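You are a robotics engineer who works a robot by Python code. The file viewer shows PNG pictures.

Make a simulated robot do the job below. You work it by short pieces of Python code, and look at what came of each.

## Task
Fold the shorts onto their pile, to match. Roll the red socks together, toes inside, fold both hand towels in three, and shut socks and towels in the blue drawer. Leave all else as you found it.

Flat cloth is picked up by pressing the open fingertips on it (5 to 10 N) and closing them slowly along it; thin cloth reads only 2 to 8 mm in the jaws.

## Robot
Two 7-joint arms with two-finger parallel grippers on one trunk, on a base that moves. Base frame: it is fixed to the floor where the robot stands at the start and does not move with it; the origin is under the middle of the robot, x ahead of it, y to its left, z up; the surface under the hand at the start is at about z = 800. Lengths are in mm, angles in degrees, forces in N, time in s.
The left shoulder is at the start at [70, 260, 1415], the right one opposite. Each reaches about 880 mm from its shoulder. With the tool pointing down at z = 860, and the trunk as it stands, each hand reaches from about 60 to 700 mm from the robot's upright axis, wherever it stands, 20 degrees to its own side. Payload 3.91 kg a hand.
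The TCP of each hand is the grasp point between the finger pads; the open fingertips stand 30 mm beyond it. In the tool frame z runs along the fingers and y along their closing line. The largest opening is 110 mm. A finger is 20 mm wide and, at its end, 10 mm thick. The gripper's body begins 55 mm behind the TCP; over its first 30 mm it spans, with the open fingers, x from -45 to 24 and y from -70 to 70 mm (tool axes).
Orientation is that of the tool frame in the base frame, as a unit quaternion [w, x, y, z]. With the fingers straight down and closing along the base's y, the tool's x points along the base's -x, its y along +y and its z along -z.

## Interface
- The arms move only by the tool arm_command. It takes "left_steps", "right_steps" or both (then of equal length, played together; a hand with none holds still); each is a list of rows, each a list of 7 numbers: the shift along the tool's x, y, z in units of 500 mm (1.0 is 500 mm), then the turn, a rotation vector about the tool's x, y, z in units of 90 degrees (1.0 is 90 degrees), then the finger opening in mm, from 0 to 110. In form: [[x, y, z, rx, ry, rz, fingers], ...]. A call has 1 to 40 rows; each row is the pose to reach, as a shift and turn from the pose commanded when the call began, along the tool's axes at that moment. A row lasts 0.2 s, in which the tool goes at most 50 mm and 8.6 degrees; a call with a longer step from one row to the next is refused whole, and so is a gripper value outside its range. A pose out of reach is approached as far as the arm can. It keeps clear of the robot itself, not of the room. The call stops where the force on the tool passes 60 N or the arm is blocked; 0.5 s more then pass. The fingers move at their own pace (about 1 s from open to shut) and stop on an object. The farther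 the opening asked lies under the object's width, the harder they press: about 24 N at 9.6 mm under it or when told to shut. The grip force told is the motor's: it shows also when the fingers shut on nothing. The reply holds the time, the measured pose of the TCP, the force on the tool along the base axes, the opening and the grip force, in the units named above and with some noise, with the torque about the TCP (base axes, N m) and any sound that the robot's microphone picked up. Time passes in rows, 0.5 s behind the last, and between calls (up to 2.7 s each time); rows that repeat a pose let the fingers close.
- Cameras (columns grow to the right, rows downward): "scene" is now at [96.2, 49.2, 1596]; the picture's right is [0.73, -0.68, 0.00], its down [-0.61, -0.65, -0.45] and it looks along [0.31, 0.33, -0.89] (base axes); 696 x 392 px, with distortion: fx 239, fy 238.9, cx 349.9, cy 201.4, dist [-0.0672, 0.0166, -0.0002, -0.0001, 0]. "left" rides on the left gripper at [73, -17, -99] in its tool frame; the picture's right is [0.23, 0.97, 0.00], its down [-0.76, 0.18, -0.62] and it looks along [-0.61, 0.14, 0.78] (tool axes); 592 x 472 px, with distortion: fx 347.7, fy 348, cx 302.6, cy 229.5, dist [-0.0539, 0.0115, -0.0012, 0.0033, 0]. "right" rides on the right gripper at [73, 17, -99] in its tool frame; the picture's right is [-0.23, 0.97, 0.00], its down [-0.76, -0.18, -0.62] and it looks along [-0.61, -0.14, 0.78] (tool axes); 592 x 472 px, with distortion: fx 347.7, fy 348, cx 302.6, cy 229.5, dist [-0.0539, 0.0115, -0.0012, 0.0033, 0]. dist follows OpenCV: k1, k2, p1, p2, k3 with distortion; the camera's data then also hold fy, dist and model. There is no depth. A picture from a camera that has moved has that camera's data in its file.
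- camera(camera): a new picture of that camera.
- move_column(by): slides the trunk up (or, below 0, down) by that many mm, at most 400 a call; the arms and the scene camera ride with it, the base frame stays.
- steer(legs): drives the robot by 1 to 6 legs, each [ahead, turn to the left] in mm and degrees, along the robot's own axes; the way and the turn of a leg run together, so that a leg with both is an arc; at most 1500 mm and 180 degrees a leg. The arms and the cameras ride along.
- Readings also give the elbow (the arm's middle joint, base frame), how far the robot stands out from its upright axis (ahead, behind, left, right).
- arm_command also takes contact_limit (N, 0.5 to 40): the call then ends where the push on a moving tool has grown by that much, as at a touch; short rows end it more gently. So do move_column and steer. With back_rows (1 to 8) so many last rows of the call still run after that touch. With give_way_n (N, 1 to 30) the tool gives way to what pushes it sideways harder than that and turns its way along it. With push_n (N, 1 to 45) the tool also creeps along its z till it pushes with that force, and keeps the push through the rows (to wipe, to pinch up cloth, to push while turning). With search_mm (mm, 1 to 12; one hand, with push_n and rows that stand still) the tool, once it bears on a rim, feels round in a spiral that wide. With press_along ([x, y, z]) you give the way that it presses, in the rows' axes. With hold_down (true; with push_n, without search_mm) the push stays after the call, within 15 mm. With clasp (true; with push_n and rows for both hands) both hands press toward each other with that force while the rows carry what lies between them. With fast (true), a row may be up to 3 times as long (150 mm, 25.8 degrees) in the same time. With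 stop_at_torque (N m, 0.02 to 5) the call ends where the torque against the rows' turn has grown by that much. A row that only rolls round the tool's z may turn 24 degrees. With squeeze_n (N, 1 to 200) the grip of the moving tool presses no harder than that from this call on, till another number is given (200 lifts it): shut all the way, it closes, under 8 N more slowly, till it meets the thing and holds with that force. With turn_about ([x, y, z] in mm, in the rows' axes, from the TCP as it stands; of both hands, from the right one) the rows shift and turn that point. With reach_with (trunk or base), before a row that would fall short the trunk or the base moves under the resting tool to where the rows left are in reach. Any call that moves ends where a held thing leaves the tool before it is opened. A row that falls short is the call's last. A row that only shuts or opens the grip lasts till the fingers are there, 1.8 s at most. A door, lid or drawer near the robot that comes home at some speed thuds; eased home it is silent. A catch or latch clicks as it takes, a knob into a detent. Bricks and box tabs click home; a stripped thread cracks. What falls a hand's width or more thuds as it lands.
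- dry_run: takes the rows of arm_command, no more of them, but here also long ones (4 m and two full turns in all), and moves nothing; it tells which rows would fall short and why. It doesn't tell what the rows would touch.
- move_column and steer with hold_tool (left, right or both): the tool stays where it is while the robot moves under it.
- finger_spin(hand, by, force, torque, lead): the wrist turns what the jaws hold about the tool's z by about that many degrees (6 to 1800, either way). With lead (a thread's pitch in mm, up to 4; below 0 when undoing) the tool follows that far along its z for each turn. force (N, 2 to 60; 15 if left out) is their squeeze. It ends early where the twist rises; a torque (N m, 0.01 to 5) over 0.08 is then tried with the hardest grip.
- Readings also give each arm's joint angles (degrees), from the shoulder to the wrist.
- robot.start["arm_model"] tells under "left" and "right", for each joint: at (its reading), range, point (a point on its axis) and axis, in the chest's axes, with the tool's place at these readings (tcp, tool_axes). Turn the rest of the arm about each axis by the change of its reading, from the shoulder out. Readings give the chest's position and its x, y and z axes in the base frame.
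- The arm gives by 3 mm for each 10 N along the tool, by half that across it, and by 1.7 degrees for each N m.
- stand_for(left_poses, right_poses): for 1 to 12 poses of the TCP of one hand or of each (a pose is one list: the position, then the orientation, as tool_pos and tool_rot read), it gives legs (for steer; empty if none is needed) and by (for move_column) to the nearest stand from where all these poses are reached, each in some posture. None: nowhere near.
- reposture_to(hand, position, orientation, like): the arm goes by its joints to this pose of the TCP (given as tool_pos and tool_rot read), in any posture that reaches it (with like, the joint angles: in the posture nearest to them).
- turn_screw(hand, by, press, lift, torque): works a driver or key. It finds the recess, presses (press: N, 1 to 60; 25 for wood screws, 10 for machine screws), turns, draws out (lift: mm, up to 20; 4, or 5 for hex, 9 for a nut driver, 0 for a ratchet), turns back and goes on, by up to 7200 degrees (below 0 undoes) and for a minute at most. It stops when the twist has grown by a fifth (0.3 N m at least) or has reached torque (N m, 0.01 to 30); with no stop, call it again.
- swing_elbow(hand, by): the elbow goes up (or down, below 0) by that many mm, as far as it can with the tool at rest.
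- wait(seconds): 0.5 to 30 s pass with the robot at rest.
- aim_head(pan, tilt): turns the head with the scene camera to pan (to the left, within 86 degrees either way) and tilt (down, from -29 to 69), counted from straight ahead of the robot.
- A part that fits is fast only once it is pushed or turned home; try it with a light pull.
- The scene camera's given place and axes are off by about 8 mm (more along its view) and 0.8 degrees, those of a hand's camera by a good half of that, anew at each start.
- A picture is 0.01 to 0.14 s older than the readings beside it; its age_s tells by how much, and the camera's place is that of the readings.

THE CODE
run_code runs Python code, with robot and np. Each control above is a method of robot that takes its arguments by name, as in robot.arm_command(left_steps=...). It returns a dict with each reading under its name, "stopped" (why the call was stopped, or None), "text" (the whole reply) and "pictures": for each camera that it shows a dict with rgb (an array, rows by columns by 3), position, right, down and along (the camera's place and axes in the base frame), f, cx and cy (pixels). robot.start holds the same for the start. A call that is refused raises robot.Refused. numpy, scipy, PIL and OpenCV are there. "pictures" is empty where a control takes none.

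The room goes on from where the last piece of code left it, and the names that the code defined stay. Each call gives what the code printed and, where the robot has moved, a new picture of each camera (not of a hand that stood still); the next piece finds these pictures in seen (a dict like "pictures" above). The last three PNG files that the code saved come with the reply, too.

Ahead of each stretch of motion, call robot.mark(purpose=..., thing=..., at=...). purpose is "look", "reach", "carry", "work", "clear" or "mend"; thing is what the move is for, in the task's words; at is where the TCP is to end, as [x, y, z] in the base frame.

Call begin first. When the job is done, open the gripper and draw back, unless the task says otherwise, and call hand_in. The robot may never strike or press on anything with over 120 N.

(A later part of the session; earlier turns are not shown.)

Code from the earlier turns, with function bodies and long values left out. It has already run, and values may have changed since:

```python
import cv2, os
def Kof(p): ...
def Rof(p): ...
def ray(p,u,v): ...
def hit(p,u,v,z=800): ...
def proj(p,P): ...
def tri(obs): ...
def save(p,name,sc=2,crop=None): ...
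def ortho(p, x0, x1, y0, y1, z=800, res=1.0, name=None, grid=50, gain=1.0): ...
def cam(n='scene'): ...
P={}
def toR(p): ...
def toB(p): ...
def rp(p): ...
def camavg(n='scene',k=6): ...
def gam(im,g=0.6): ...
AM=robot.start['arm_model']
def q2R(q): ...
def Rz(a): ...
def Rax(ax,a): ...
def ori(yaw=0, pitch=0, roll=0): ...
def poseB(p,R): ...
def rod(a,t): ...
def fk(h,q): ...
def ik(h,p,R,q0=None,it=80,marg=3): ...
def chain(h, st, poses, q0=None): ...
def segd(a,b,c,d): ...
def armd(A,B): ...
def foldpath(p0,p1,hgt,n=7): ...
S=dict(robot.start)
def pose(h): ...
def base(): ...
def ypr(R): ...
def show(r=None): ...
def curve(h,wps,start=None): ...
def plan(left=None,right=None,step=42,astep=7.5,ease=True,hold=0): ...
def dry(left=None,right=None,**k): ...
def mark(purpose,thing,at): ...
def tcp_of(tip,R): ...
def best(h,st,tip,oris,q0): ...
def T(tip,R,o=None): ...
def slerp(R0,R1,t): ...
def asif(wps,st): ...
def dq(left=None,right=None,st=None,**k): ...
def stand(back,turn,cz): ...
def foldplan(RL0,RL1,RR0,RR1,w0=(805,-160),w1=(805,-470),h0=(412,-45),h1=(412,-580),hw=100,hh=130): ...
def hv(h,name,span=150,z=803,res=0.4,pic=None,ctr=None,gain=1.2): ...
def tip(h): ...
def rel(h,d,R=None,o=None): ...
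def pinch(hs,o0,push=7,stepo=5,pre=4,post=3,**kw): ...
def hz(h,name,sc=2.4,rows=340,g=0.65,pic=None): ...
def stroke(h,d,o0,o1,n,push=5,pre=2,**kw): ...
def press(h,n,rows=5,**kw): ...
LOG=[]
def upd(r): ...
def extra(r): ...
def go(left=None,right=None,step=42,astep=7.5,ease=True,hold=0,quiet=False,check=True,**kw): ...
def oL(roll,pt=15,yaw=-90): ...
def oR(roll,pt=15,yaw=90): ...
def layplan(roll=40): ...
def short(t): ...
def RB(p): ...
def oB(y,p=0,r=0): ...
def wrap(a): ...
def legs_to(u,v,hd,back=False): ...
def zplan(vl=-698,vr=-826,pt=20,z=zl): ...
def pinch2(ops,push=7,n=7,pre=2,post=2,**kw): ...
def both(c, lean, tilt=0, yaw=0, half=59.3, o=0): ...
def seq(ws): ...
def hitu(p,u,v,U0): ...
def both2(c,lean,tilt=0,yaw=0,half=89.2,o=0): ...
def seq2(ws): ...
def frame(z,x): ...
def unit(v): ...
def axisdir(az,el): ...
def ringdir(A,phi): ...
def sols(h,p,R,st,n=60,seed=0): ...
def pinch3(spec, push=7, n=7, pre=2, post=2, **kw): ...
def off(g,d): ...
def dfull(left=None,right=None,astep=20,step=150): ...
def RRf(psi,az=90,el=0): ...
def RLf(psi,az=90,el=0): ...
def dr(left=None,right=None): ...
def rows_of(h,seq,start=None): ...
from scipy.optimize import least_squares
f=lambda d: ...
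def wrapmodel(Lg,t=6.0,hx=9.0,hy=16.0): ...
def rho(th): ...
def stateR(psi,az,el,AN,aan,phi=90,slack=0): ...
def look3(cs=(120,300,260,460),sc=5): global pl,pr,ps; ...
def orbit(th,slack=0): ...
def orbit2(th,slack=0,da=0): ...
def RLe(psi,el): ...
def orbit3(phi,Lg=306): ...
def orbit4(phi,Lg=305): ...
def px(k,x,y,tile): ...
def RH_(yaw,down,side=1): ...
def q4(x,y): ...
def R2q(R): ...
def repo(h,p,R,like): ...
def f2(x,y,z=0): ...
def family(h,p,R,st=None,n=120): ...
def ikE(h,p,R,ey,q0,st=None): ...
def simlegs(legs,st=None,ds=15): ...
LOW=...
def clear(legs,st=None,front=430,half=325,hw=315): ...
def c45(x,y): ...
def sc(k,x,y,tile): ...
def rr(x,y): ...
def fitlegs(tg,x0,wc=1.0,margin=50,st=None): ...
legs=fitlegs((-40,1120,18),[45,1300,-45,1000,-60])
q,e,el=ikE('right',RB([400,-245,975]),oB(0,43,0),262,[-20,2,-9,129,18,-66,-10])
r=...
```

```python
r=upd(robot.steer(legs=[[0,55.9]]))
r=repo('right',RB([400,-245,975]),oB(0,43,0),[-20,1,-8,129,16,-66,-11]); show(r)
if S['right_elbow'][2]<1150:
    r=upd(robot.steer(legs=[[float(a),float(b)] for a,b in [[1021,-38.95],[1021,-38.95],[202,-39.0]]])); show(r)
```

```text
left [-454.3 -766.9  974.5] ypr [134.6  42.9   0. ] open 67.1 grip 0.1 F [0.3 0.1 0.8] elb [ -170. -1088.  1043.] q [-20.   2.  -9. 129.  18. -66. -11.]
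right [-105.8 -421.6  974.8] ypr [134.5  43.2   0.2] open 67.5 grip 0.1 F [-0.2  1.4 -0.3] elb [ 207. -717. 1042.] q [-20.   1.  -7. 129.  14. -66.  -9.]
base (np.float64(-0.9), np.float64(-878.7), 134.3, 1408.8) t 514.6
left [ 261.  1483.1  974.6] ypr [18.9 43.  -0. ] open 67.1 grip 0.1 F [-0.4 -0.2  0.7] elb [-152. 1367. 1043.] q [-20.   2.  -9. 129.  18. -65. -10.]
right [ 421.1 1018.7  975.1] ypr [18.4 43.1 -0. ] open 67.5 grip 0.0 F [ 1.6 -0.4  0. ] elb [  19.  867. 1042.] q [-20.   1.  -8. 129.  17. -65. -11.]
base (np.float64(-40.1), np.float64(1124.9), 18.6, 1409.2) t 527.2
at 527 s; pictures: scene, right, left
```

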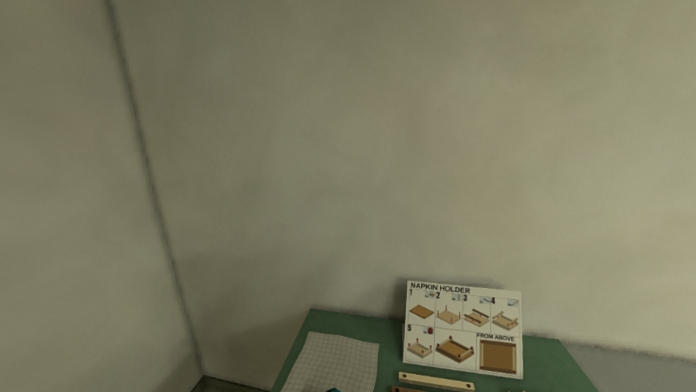

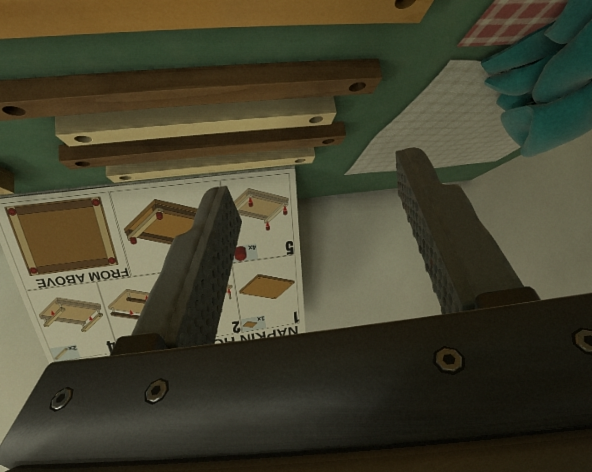

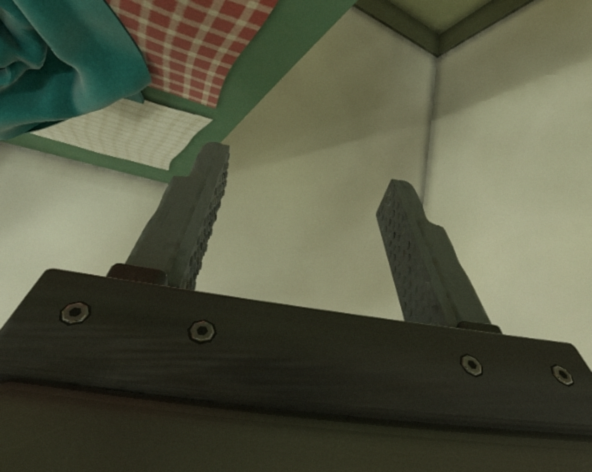

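```python
mark('look','hand towels',pose('left')[0])
r=upd(robot.aim_head(pan=35,tilt=52))
P['s31']=camavg('scene',6); P['l31']=camavg('left',4); P['r31']=camavg('right',4)
save(gam(P['s31']['rgb'],0.7),'a.png',2.4)
save(gam(P['l31']['rgb'],0.5)[0:200,0:300],'b.png',4)
save(gam(P['r31']['rgb'],0.5)[0:200,392:592],'c.png',4)
```

```text
at 529 s; pictures: scene, a.png, b.png, c.png
```

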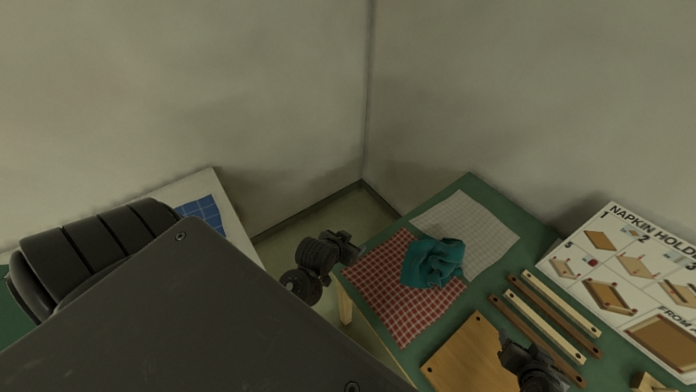

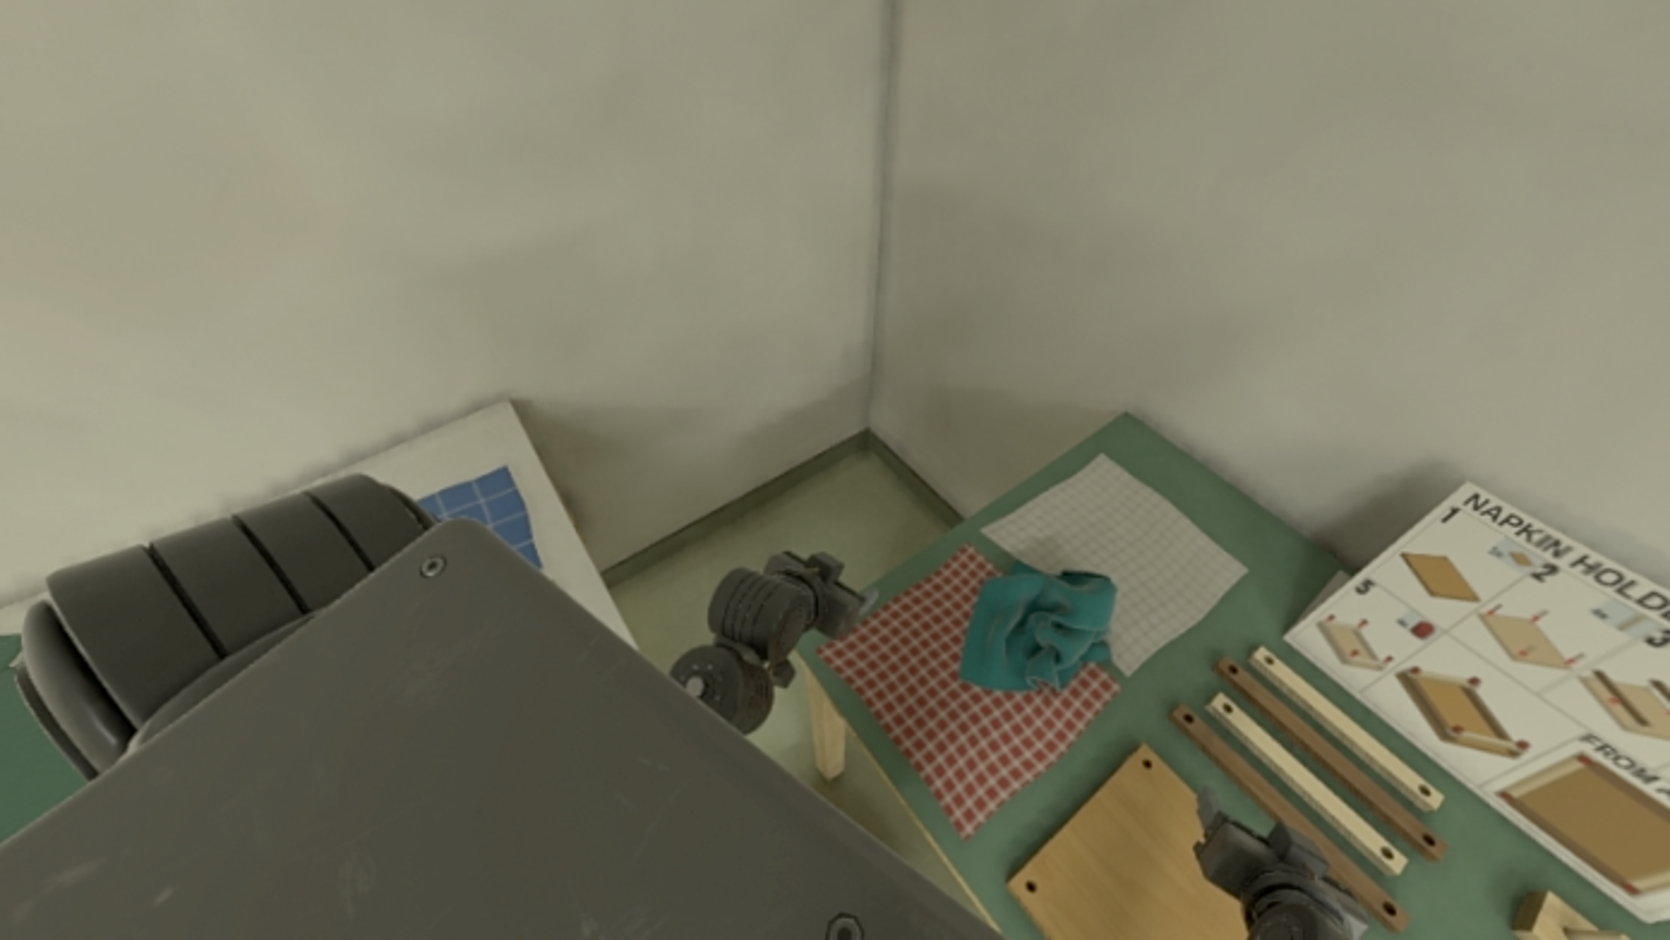

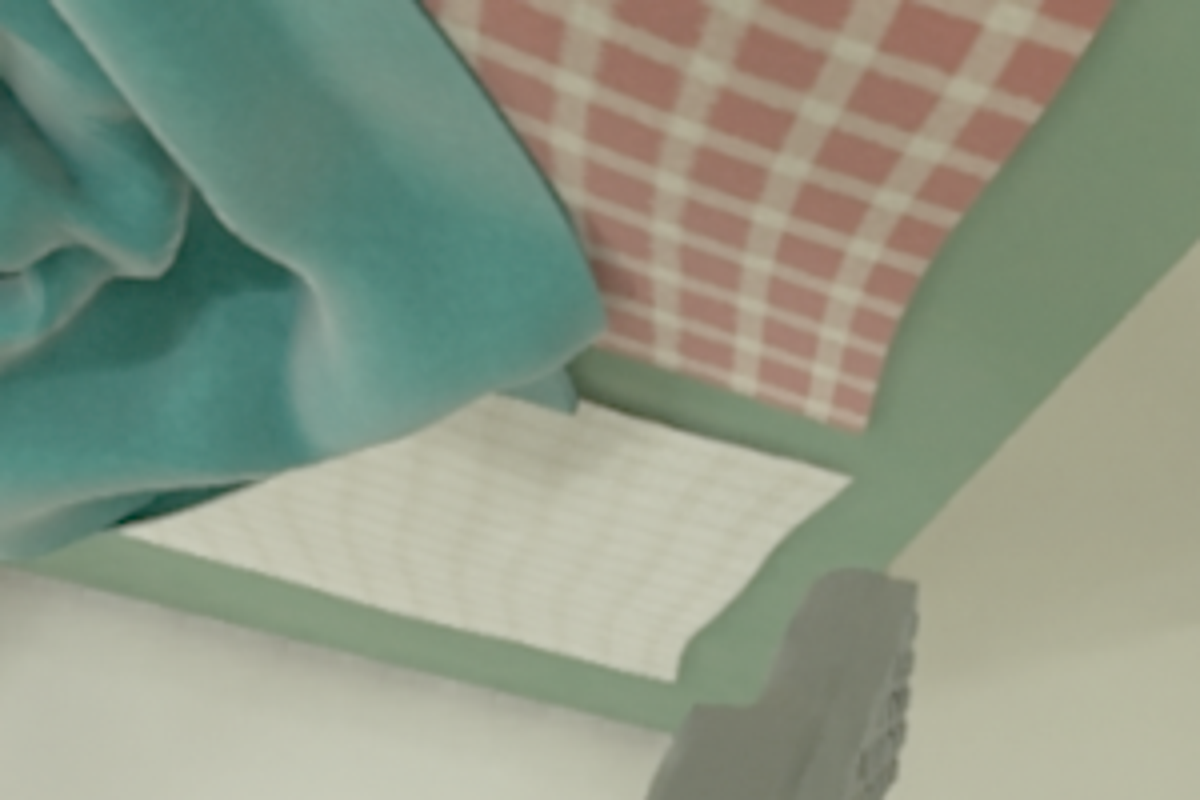

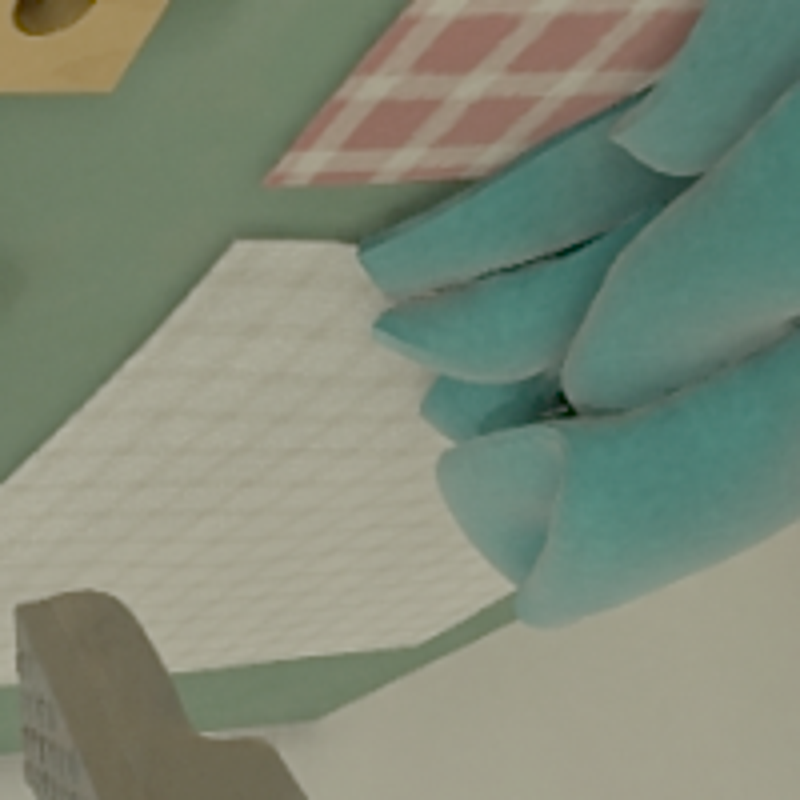

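```python
save(gam(P['s30']['rgb'],0.8)[195:245,80:200],'a.png',12)
ortho(rp(P['s30']),-1800,100,1400,2400,z=830,res=1.5,name='b.png',grid=100,gain=1.4)
save(gam(P['s31']['rgb'],0.6)[220:310,385:485],'c.png',10)
```

```text
at 529 s; pictures: a.png, b.png, c.png
```

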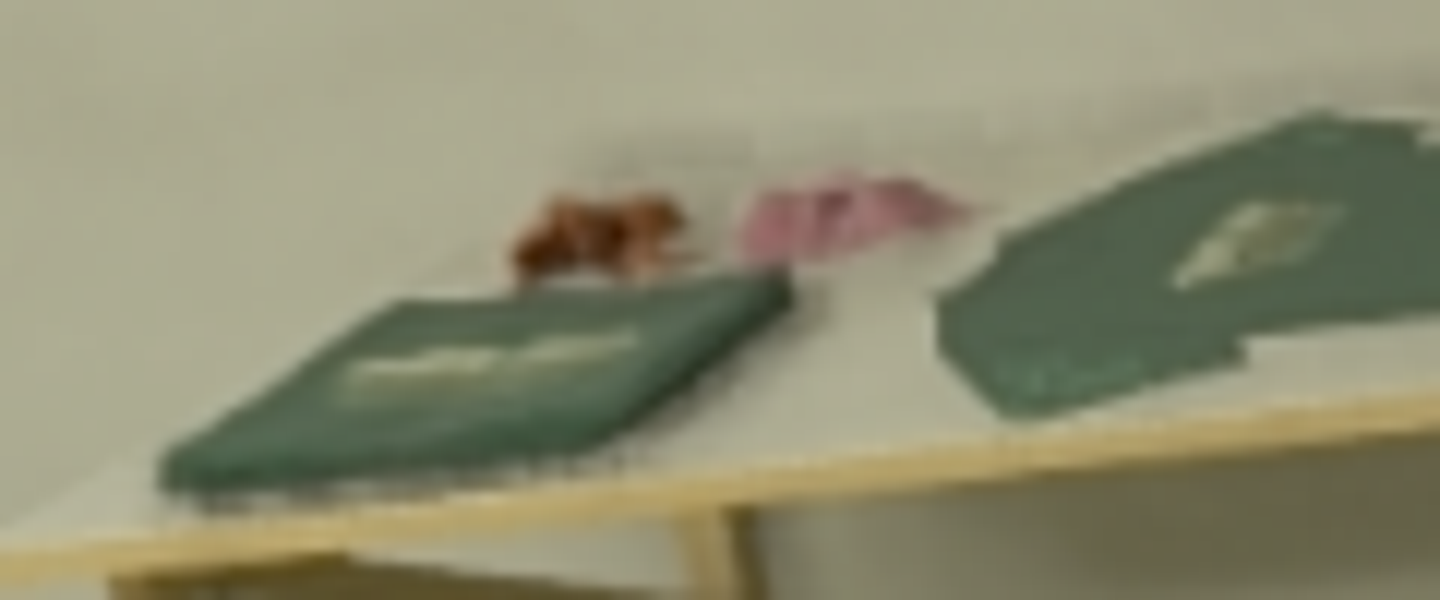

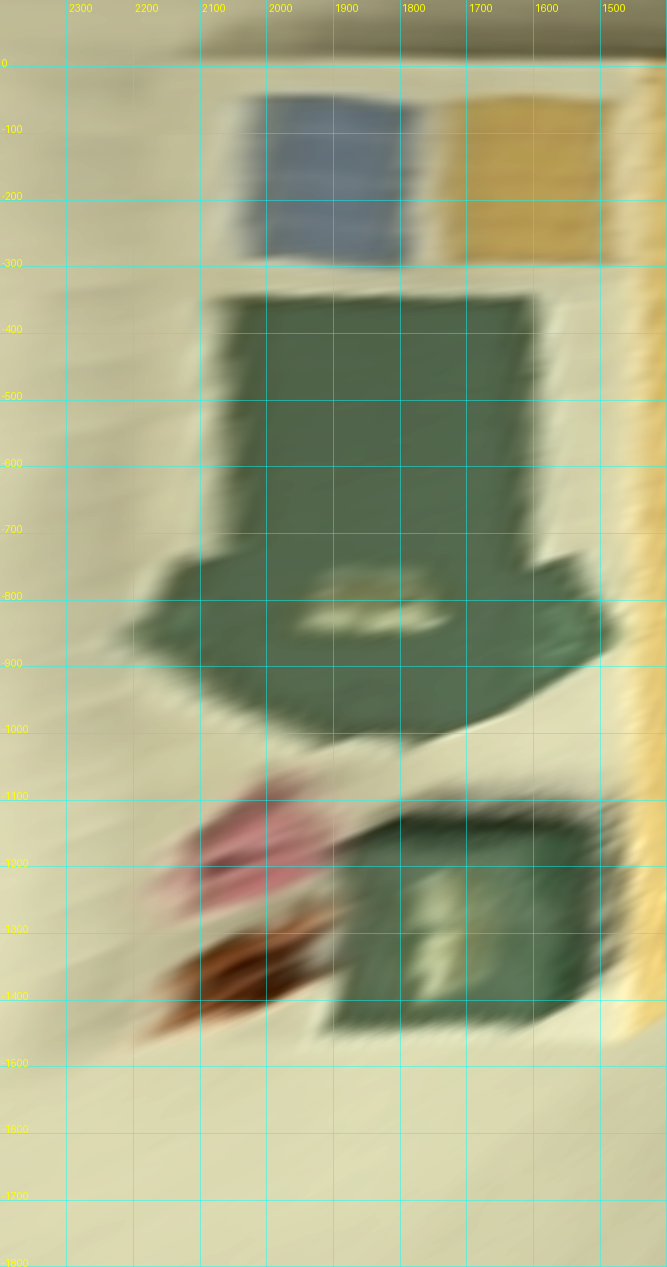

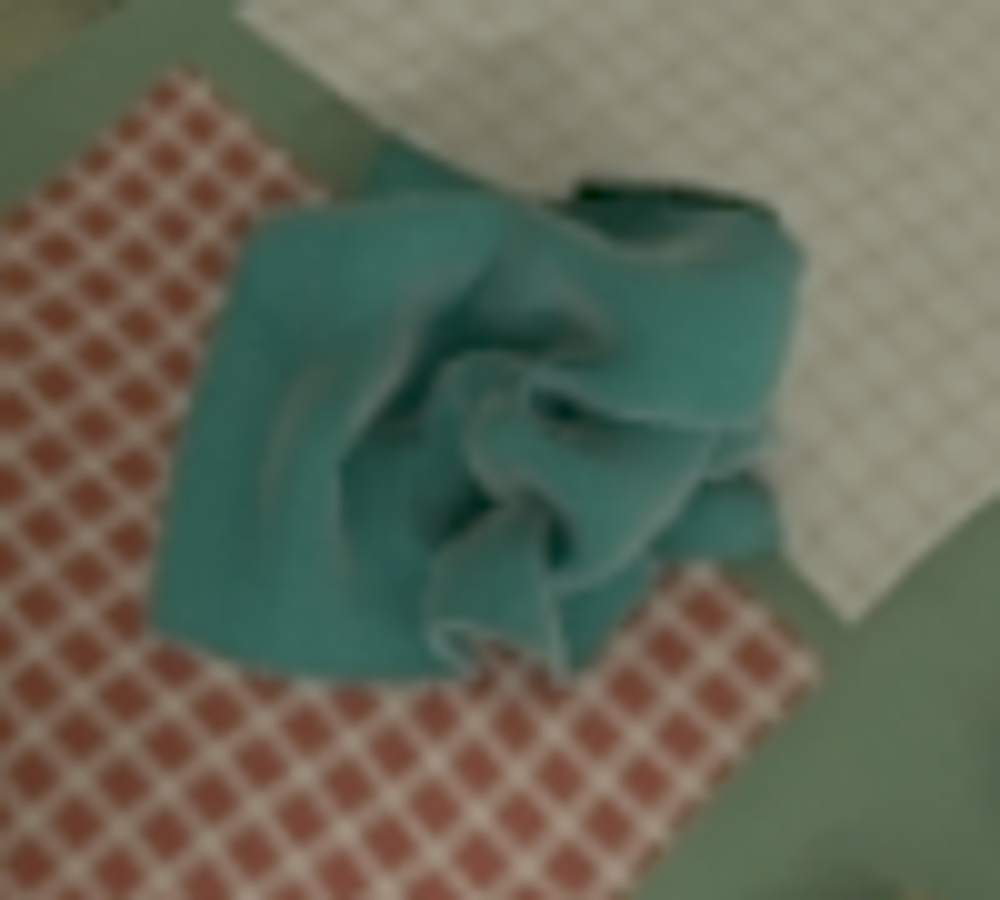

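```python
w=[([405,1230,1050],ori(45,3,0),60)]
print(dq(None,w))
mark('reach','hand towels',w[0][0])
go(right=w)
P['r32']=camavg('right',4); save(gam(P['r32']['rgb'],0.55)[0:300,100:500],'a.png',3.5)
```

```text
right hand : row 2, 3, 4, 5, 6, 7, 8 (row 2: the arm would meet the robot's body; short by 29.0 mm and 6.0 degrees) /8
left [ 261.4 1482.9  974.5] ypr [18.9 43.  -0. ] open 67.1 grip 0.0 F [-0.1 -0.2  1.1] elb [-152. 1367. 1043.] q [-20.   2.  -9. 129.  18. -65. -10.]
right [ 420.1 1036.3  980.7] ypr [21.1 39.8 -1.2] open 64.5 grip 0.0 F [ 1.6 -0.8 -0.5] elb [  26.  939. 1041.] q [-15.  -9.  -9. 129.  39. -70. -42.]
base (np.float64(-40.2), np.float64(1124.9), 18.6, 1409.2) t 530.1
right hand out of reach, approached as far as the arm can: row 2 (row 2: the arm would meet the robot's body; short by 29.0 mm and 6.0 degrees)
right joints allow a turn about the tool's z of: [0.0, -150.0]
Traceback (most recent call last):
  File "code170", line 4, in <module>
    go(right=w)
    ~~^^^^^^^^^
  File "code36", line 21, in go
    if bad: raise RuntimeError('did not arrive, err %.0f'%err)
            ^^^^^^^^^^^^^^^^^^^^^^^^^^^^^^^^^^^^^^^^^^^^^^^^^^
RuntimeError: did not arrive, err 206
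at 530 s; pictures: scene, right
```

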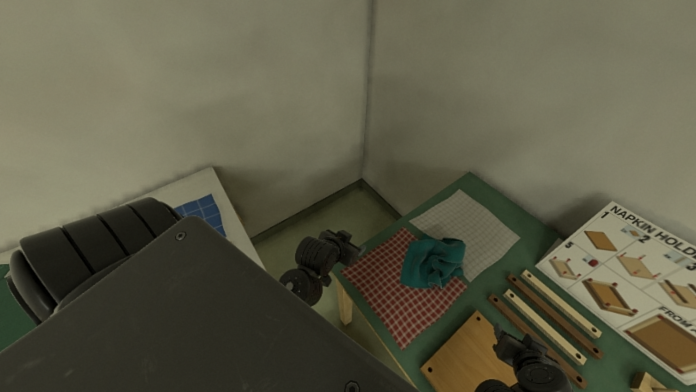

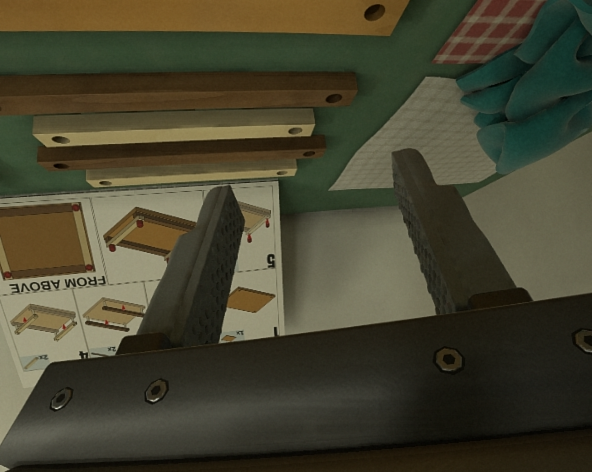

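```python
def sgo(left=None,right=None,**kw):
    pk={k:v for k,v in kw.items() if k in('step','astep','ease','hold')}
    t=dq(left,right,**pk)
    if not t.startswith('OK'): raise RuntimeError('dry run: '+t)
    return go(left,right,**kw)
for nm,w in {
 'a':[([405,1200,1050],ori(75,10,0),60)],
 'b':[([440,1180,1050],ori(90,10,0),60)],
 'c':[([440,1060,1010],ori(55,35,0),60),([440,1190,1050],ori(85,8,0),60)],
 'd':[([440,1060,1010],ori(60,40,0),60),([420,1200,1040],ori(70,12,0),60)],
 'e':[([430,1040,1000],ori(45,43,0),60),([410,1220,1040],ori(55,10,0),60)],
 }.items(): print(nm,dq(None,w))
P['r32']=camavg('right',4); save(gam(P['r32']['rgb'],0.5)[0:200,392:592],'c.png',4)
```

```text
a right hand : row 1, 2, 3, 4, 5, 6, 7, 8, 9, 10 (row 1: the arm would meet the robot's body; short by 10.0 mm and 3.0 degrees) /10
b right hand : row 6, 9, 10, 11 (row 6: the arm would meet the robot's body; short by 7.0 mm and 3.0 degrees) /11
c right hand : row 2 (row 2: the arm can't take that pose from this posture; short by 7.0 mm and 6.0 degrees) /12
d right hand : row 2 (row 2: the arm can't take that pose from this posture; short by 7.0 mm and 6.0 degrees) /11
e right hand : row 2, 3 (row 2: the arm can't take that pose from this posture; short by 7.0 mm and 7.0 degrees) /10
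at 530 s; pictures: scene, c.png
```

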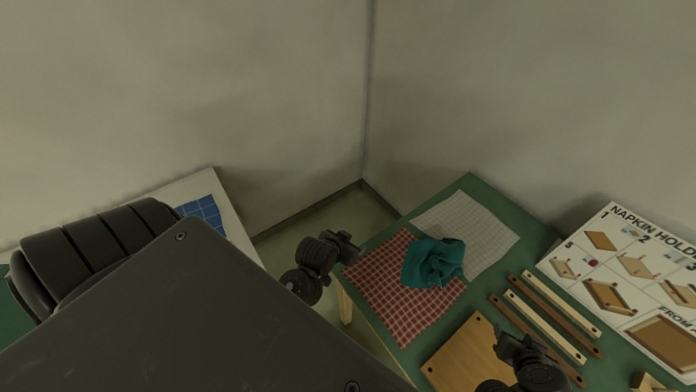

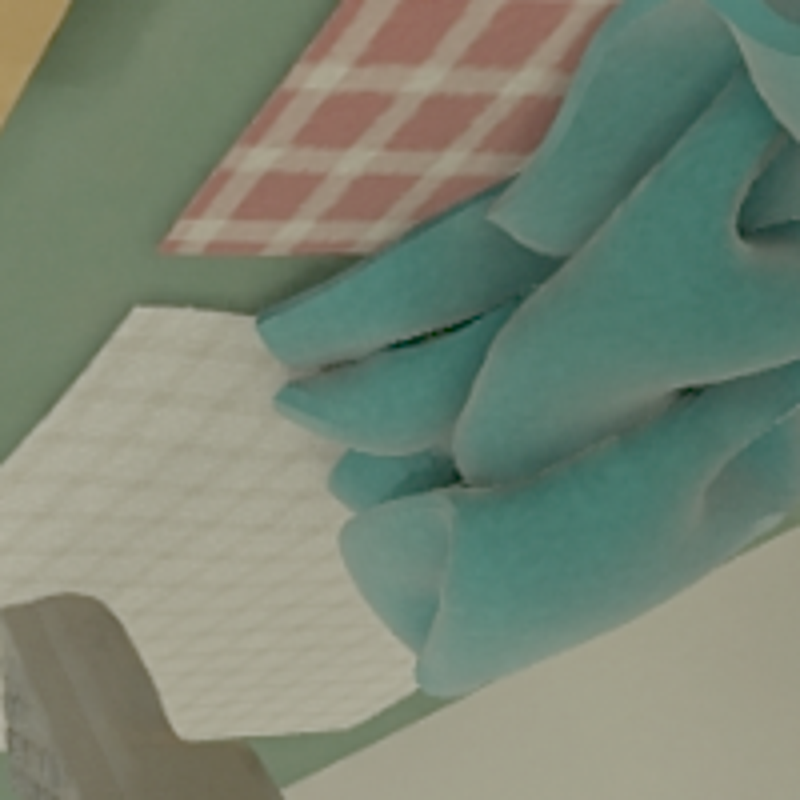

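```python
def qnow(h): return np.array(S[h+'_joint angles'],float)
def jpath(h,q1,n=7):
    q0=qnow(h); b=base(); Rc=Rz(b[2]); c=np.array([b[0],b[1],b[3]])
    for f in np.linspace(0,1,n):
        t,Rt,pts,_=fk(h,q0+(q1-q0)*f); print((Rc@t+c).round(),ypr(Rc@Rt).round(),'elb',(Rc@pts[3]+c).round())
p=[420,1215,1050]; R=ori(65,5,0)
for ey in(330,380,430,480):
    q,e,el=ikE('right',p,R,ey,qnow('right')); print(ey,q.round(),round(e,1),el.round())
q,e,el=ikE('right',p,R,430,qnow('right')); jpath('right',q)
```

```text
330 [  16.   -9.  -24.  106.    1. -113.  -22.] 46.9 [ 198.  191. -351.]
380 [  16.   -9.  -25.  106.    2. -113.  -22.] 47.0 [ 198.  191. -351.]
430 [  16.   -8.  -25.  106.    2. -113.  -22.] 47.0 [ 198.  192. -351.]
480 [  16.   -8.  -25.  106.    2. -113.  -22.] 47.0 [ 199.  193. -351.]
[ 418. 1039.  980.] [21. 40. -1.] elb [  24.  941. 1042.]
[ 426. 1093.  983.] [28. 37.  2.] elb [  55.  952. 1037.]
[ 429. 1139.  988.] [36. 34.  4.] elb [  86.  963. 1035.]
[ 429. 1175.  994.] [44. 30.  4.] elb [ 118.  974. 1037.]
[ 427. 1201. 1001.] [52. 24.  3.] elb [ 149.  985. 1041.]
[ 426. 1217. 1008.] [59. 18.  1.] elb [ 179.  996. 1048.]
[ 429. 1225. 1018.] [65. 11. -2.] elb [ 209. 1006. 1059.]
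at 530 s; pictures: none, as the robot has not moved
```

```python
for q0 in([20,50,-70,110,30,-60,80],[40,40,-100,120,-20,-70,100],[10,60,-60,110,50,-60,30]):
  for ey in(430,500):
    q,e,el=ikE('right',p,R,ey,np.array(q0,float)); print(ey,q.round(),round(e,1),el.round())
```

```text
430 [  16.   -8.  -25.  106.    2. -113.  -22.] 47.0 [ 198.  192. -351.]
500 [  16.   -8.  -25.  106.    3. -113.  -22.] 47.0 [ 199.  193. -351.]
430 [ 79.  12. -94. 102. -82. -15. 132.] 0.4 [439. 310. -71.]
500 [ 79.  12. -94. 102. -82. -15. 132.] 0.7 [439. 311. -72.]
430 [  16.   -8.  -25.  106.    2. -113.  -22.] 47.0 [ 198.  192. -351.]
500 [  16.   -8.  -25.  106.    3. -113.  -22.] 47.0 [ 199.  193. -351.]
at 530 s; pictures: none, as the robot has not moved
```

```python
for p_,R_ in [([440,1190,1000],ori(70,12,0)),([450,1190,1000],ori(80,10,0)),([440,1200,980],ori(60,12,0)),([470,1190,1010],ori(90,8,0))]:
    for q0 in([20,0,-25,110,0,-90,-20],[50,20,-80,110,-50,-40,100]):
        q,e,el=ikE('right',p_,R_,330,np.array(q0,float)); print(p_,ypr(R_),q.round(),round(e,1),el.round())
    print('  rows',dq(None,[([425,1025,985],ori(30,43,0),60),(p_,R_,60)]))
ortho(rp(P['s31']),300,660,1150,1480,z=850,res=0.35,name='a.png',grid=20,gain=2.2)
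save(gam(P['r32']['rgb'],0.5)[0:200,420:592],'b.png',5)
save(gam(P['l31']['rgb'],0.5)[0:160,0:200],'c.png',5)
```

```text
[440, 1190, 1000] [70. 12.  0.] [  18.    0.  -34.  106.   37. -113.  -52.] 0.8 [ 210.  245. -352.]
[440, 1190, 1000] [70. 12.  0.] [  90.   14. -124.  105.  -47.  -15.  125.] 0.0 [443. 330. -18.]
  rows right hand : row 1 (row 1: the arm can't take that pose from this posture; short by 4.0 mm and 2.0 degrees) /10
[450, 1190, 1000] [80. 10.  0.] [  16.   -7.  -20.  103.   15. -113.  -54.] 3.0 [ 200.  206. -352.]
[450, 1190, 1000] [80. 10.  0.] [  90.   15. -123.  101.  -48.  -10.  112.] 0.0 [443. 330. -18.]
  rows right hand : row 1, 2 (row 1: the arm can't take that pose from this posture; short by 4.0 mm and 2.0 degrees) /11
[440, 1200, 980] [60. 12.  0.] [  26.    5.  -53.   99.   69. -113.  -55.] 0.2 [ 252.  272. -333.]
[440, 1200, 980] [60. 12.  0.] [  82.   15. -115.  101.  -55.  -21.  131.] 0.0 [437. 330. -65.]
  rows right hand : row 1, 2 (row 1: the arm can't take that pose from this posture; short by 4.0 mm and 2.0 degrees) /9
[470, 1190, 1010] [90.  8.  0.] [  18.  -10.  -13.   99.    4. -113.  -59.] 13.2 [ 215.  187. -343.]
[470, 1190, 1010] [90.  8.  0.] [  90.   15. -121.   97.  -51.   -4.   99.] 0.0 [443. 330. -13.]
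  rows right hand : row 1, 2 (row 1: the arm can't take that pose from this posture; short by 4.0 mm and 2.0 degrees) /12
at 530 s; pictures: scene, a.png, b.png, c.png
```

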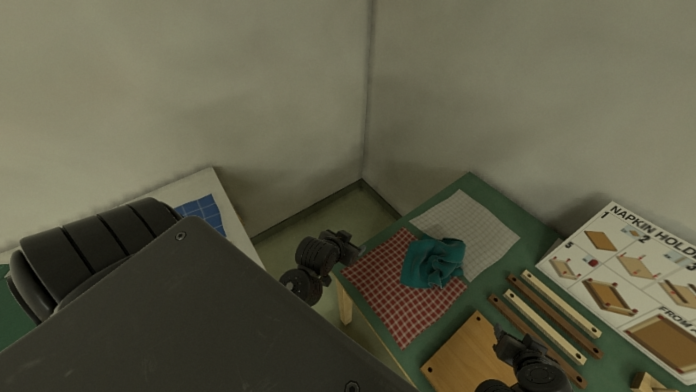

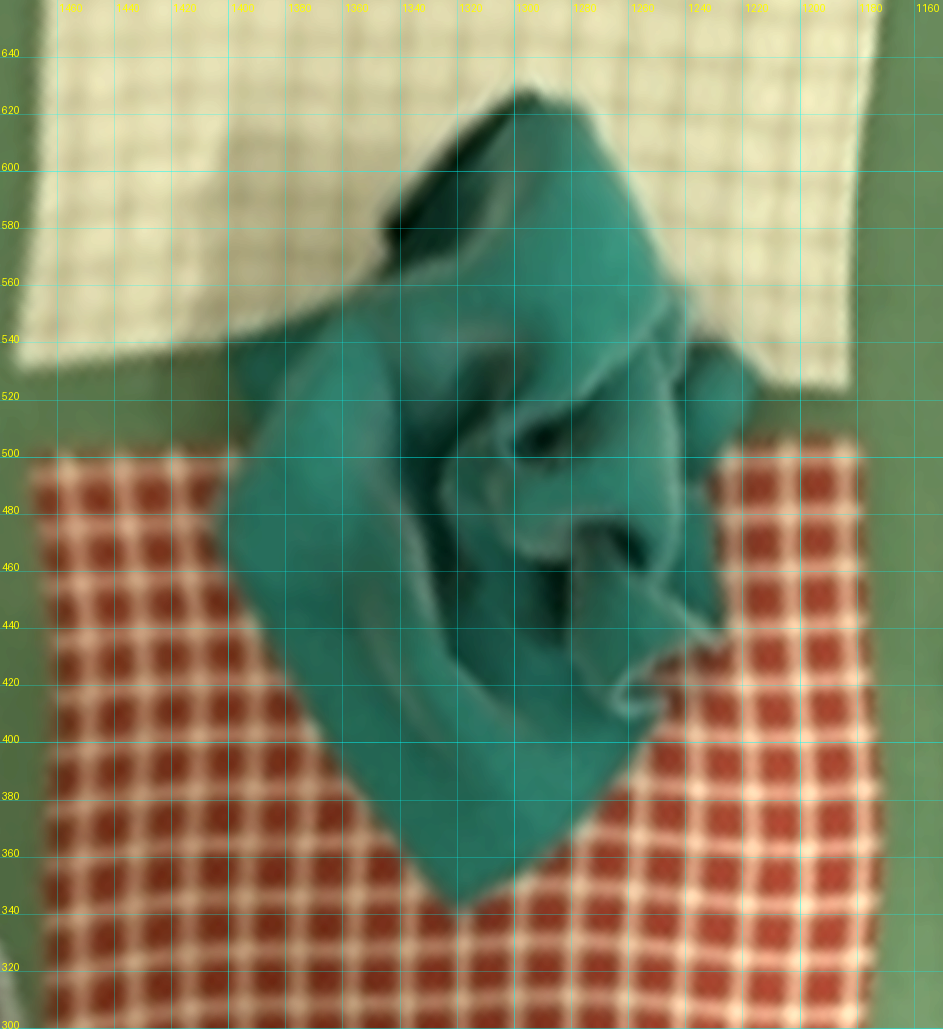

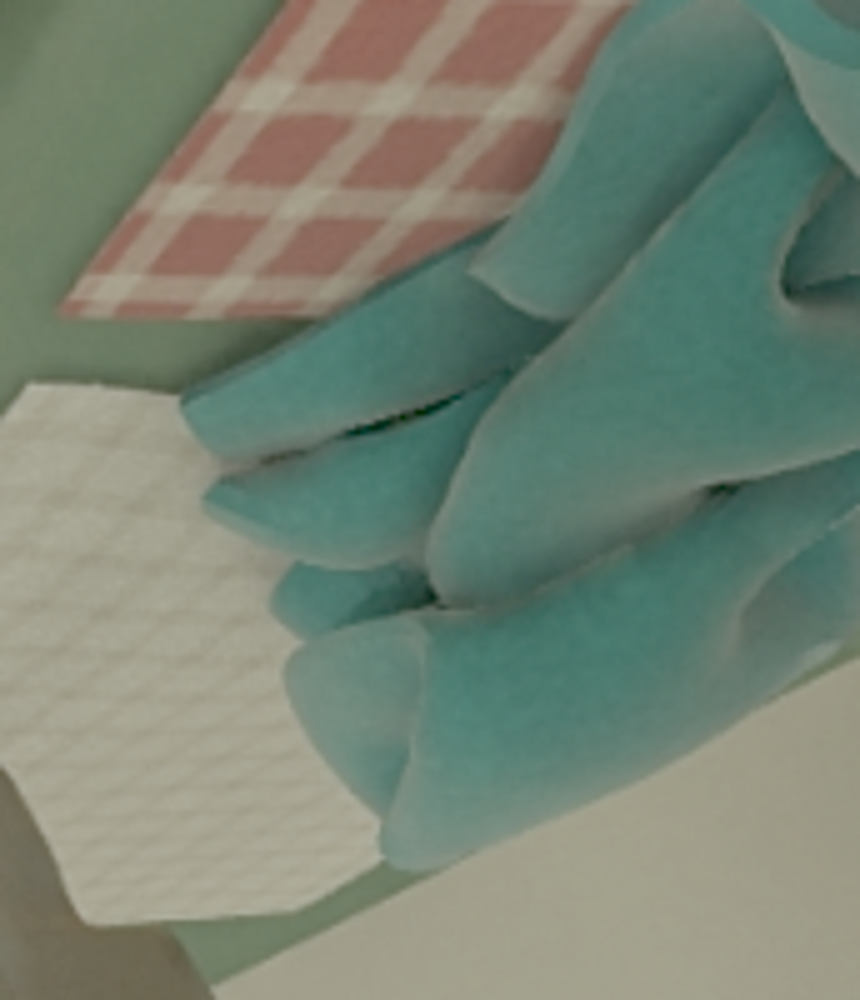

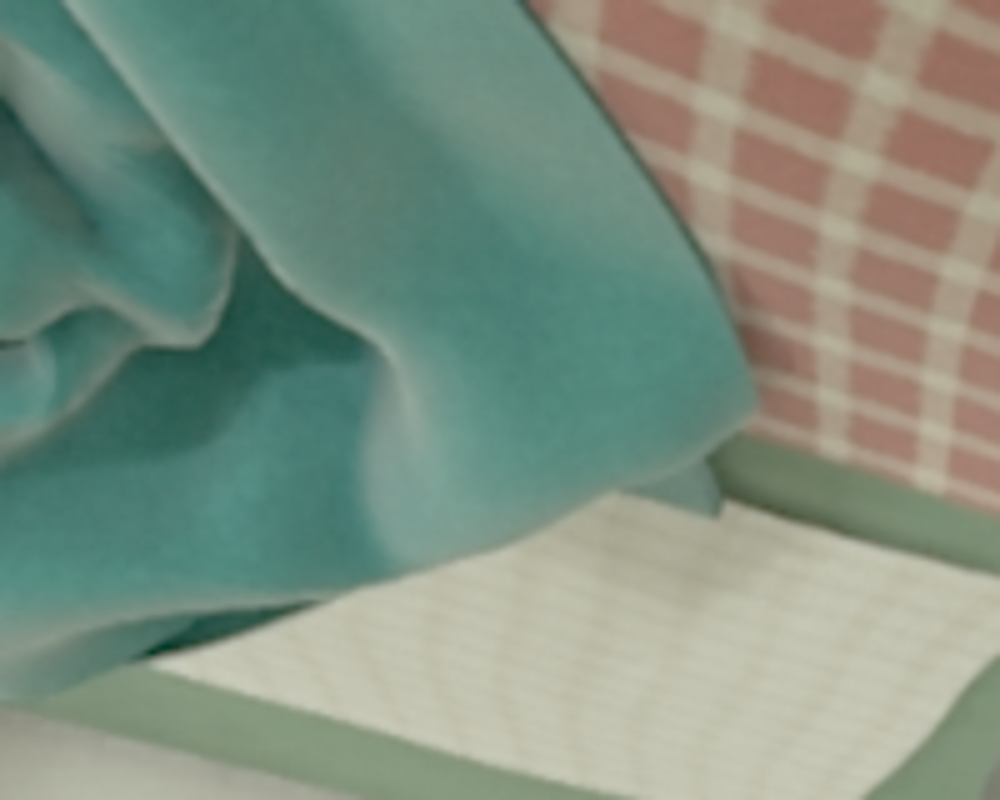

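```python
print(LOG[-1][:1800])
for k,v in robot.start.items():
    if k not in('pictures','arm_model','text'): print(k,v)
```

```text
clock: 530.1
left_tool_pos: [-338.8, 1467.2, 974.5]
left_tool_rot: [0.342, -0.333, 0.869, 0.131]
left_contact_force: [0.0, -0.2, 1.1]
left_wrist_torque: [-0.04, 0.07, 0.0]
left_opening: 67.1
left_grasp_force: 0.0
left_joint angles: [-19.9, 1.9, -8.9, 129.1, 17.7, -65.4, -10.1]
left_elbow: [-674.0, 1199.0, 1043.0]
right_tool_pos: [-18.2, 1118.1, 980.7]
right_tool_rot: [0.319, -0.35, 0.873, 0.119]
right_contact_force: [1.8, -0.1, -0.5]
right_wrist_torque: [0.01, 0.19, 0.12]
right_opening: 64.5
right_grasp_force: 0.0
right_joint angles: [-15.2, -9.2, -9.2, 129.0, 39.1, -70.4, -41.6]
right_elbow: [-343.0, 874.0, 1041.0]
right hand out of reach, approached as far as the arm can: row 2 (row 2: the arm would meet the robot's body; short by 29.0 mm and 6.0 degrees)
right joints allow a turn about the tool's z of: [0.0, -150.0]
trunk travel left (down, up): [-919.0, 21.0]
robot x, y, heading: [-476.5, 1019.8, 41.6]
stands out: [440.0, 280.0, 320.0, 320.0]
chest position: [-473.5, 1018.0, 1409.2]
chest axes: [[0.7485, 0.6632, 0.0001], [-0.6632, 0.7485, 0.0], [0.0, -0.0001, 1.0]]
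head pan, tilt: [35.0, 51.9]
stopped None
clock 0.0
left_tool_pos [415.8, 449.1, 885.0]
left_tool_rot [0.0, 0.0, 1.0, 0.0]
left_contact_force [0.0, 0.0, 0.0]
left_wrist_torque [0.0, 0.0, 0.0]
left_opening 110.0
left_grasp_force 0.0
left_joint angles [6.9, 4.4, 26.9, 93.1, 3.9, -101.3, -31.1]
left_elbow [143.0, 303.0, 1045.0]
right_tool_pos [311.9, 53.7, 850.4]
right_tool_rot [0.0, 0.0, 1.0, 0.0]
right_contact_force [0.0, 0.0, 0.0]
right_wrist_torque [0.0, 0.0, 0.0]
right_opening 110.0
right_grasp_force 0.1
right_joint angles [5.0, -6.5, -52.1, 86.6, 0.0, -94.8, 52.4]
right_elbow [122.0, -193.0, 1045.0]
trunk travel left (down, up) [-925.0, 15.0]
robot x, y, heading [1.1, 3.2, 0.0]
stands out [470.0, 280.0, 520.0, 320.0]
chest position [0.1, 0.2, 1415.2]
chest axes [[1.0, 0.0, -0.0001], [0.0, 1.0, -0.0002], [0.0001, 0.0002, 1.0]]
head pan, tilt [46.8, 63.5]
at 530 s; pictures: none, as the robot has not moved
```

```python
def tryL(y,pt):
    R=ori(y,pt)
    ap=[([320,1430,965],ori(-30,38),60),T([360,1345,905],ori(y+8,pt+5),60)]
    g=[T([362,1321,836],R,60)]
    lf=[([420,1330,1000],ori(y,40),0),([480,1340,1180],ori(y+10,62),0),([500,1330,1400],ori(y+25,85),0)]
    return dq(ap),dq(ap+g),dq(ap+g+lf)
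for y,pt in[(-90,15),(-90,25),(-70,20),(-60,25)]: print(y,pt,tryL(y,pt))
```

```text
-90 15 ('OK /15', 'OK /17', 'OK /31')
-90 25 ('OK /15', 'OK /17', 'OK /30')
-70 20 ('OK /13', 'OK /14', 'OK /28')
-60 25 ('OK /11', 'OK /13', 'OK /27')
at 530 s; pictures: scene
```

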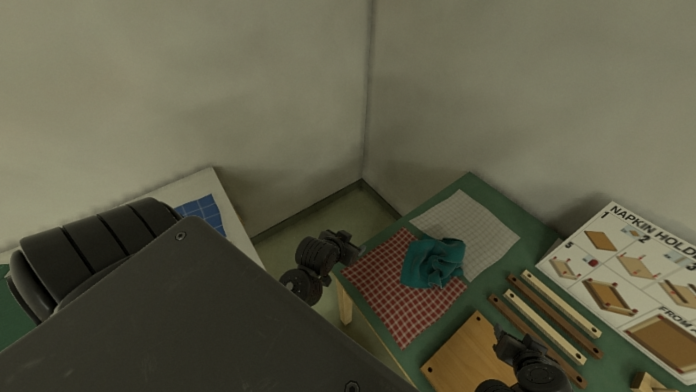

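```python
mark('reach','hand towels',[362,1329,865])
sgo([([320,1430,970],ori(-35,35),60),T([365,1345,925],ori(-85,15),60)])
P['l33']=camavg('left',4); save(gam(P['l33']['rgb'],0.55)[0:330,40:592],'a.png',2.6)
hv('left','b.png',span=130,z=835,res=0.3,pic=P['l33'],ctr=[420,1300],gain=2.0)
```

```text
left [ 363.6 1353.1  953.9] ypr [-84.8  14.9  -0.1] open 60.1 grip 0.1 F [-0.2  0.1  0.6] elb [ 201. 1595. 1218.] q [ 57.  22. -77.  92. -77. -21.  48.]
right [ 420.2 1036.4  980.7] ypr [21.1 39.8 -1.2] open 64.5 grip 0.1 F [1.4 0.2 0.2] elb [  26.  937. 1042.] q [-15.  -9.  -9. 129.  39. -70. -41.]
base (np.float64(-40.2), np.float64(1124.9), 18.6, 1409.6) t 533.8
left joints allow a turn about the tool's z of: [240.0, -120.0]
at 534 s; pictures: scene, left, a.png, b.png
```

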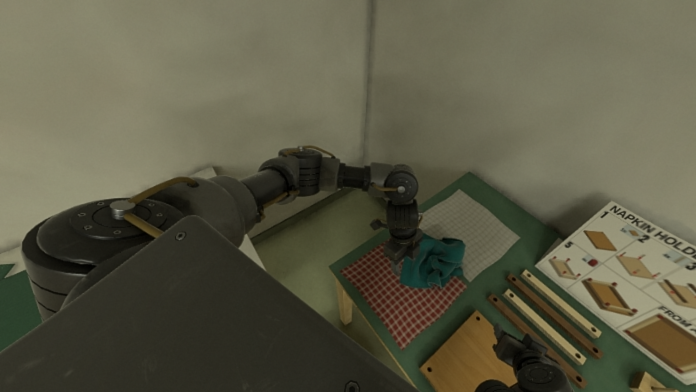

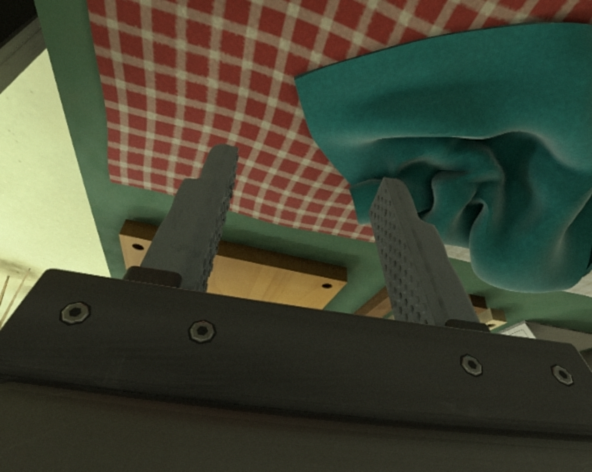

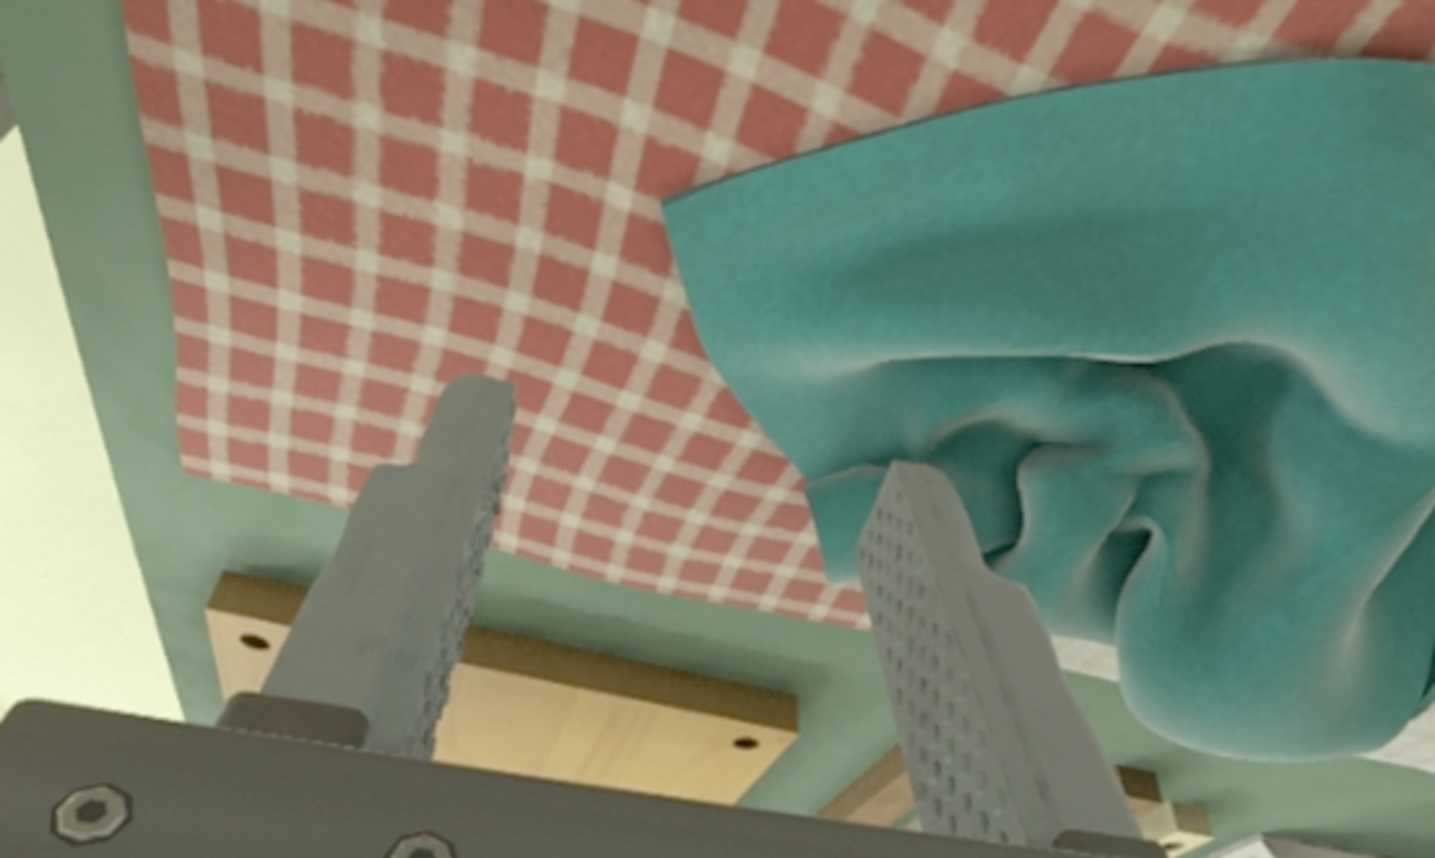

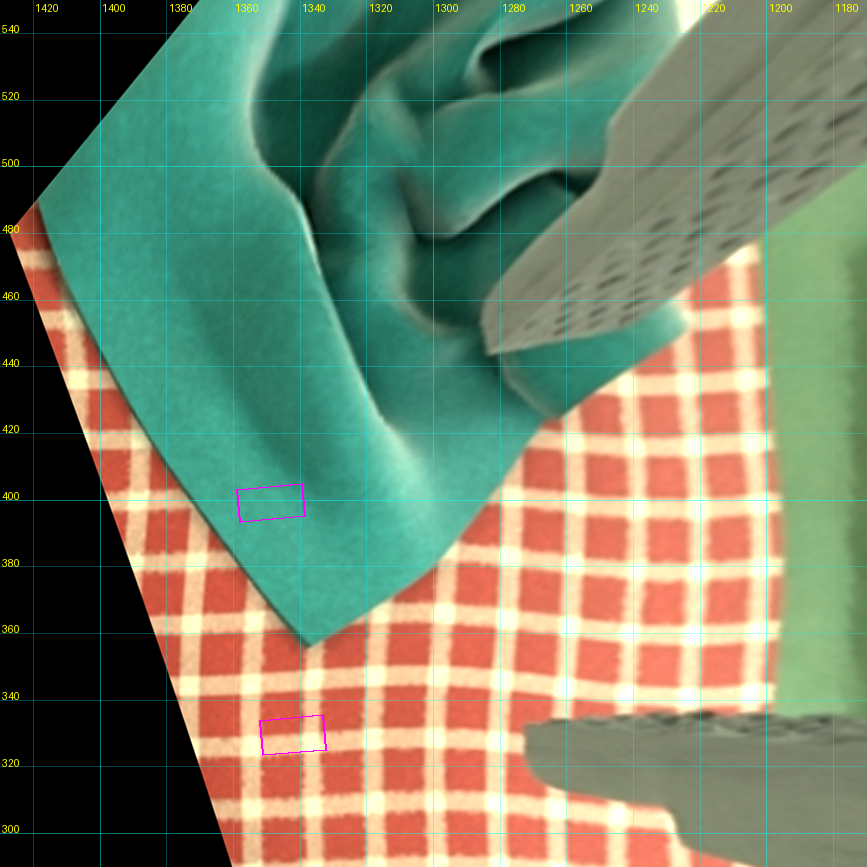

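```python
def hp(img,s=6,g=14):
    y=img.astype(float).mean(2); b=cv2.GaussianBlur(y,(0,0),s); r=(cv2.GaussianBlur(y,(0,0),0.6)/b-1)
    return np.clip(128+r*128*g,0,255).astype(np.uint8),r
pl=camavg('left',16)
a,ra=hp(pl['rgb'][0:160,280:592]); b,rb=hp(P['r30']['rgb'][10:170,150:462])
pr=camavg('right',12); c,rc=hp(pr['rgb'][10:170,280:592])
print(ra[45:110,150:260].std(),rb[60:120,150:200].std(),rc[110:135,235:280].std())
save(np.vstack([a,b,c]),'a.png',3)
save(gam(pl['rgb'],0.6)[20:140,270:450],'b.png',7)
```

```text
0.022012952135650826 0.02725336911898025 0.03972986738244107
at 534 s; pictures: a.png, b.png
```

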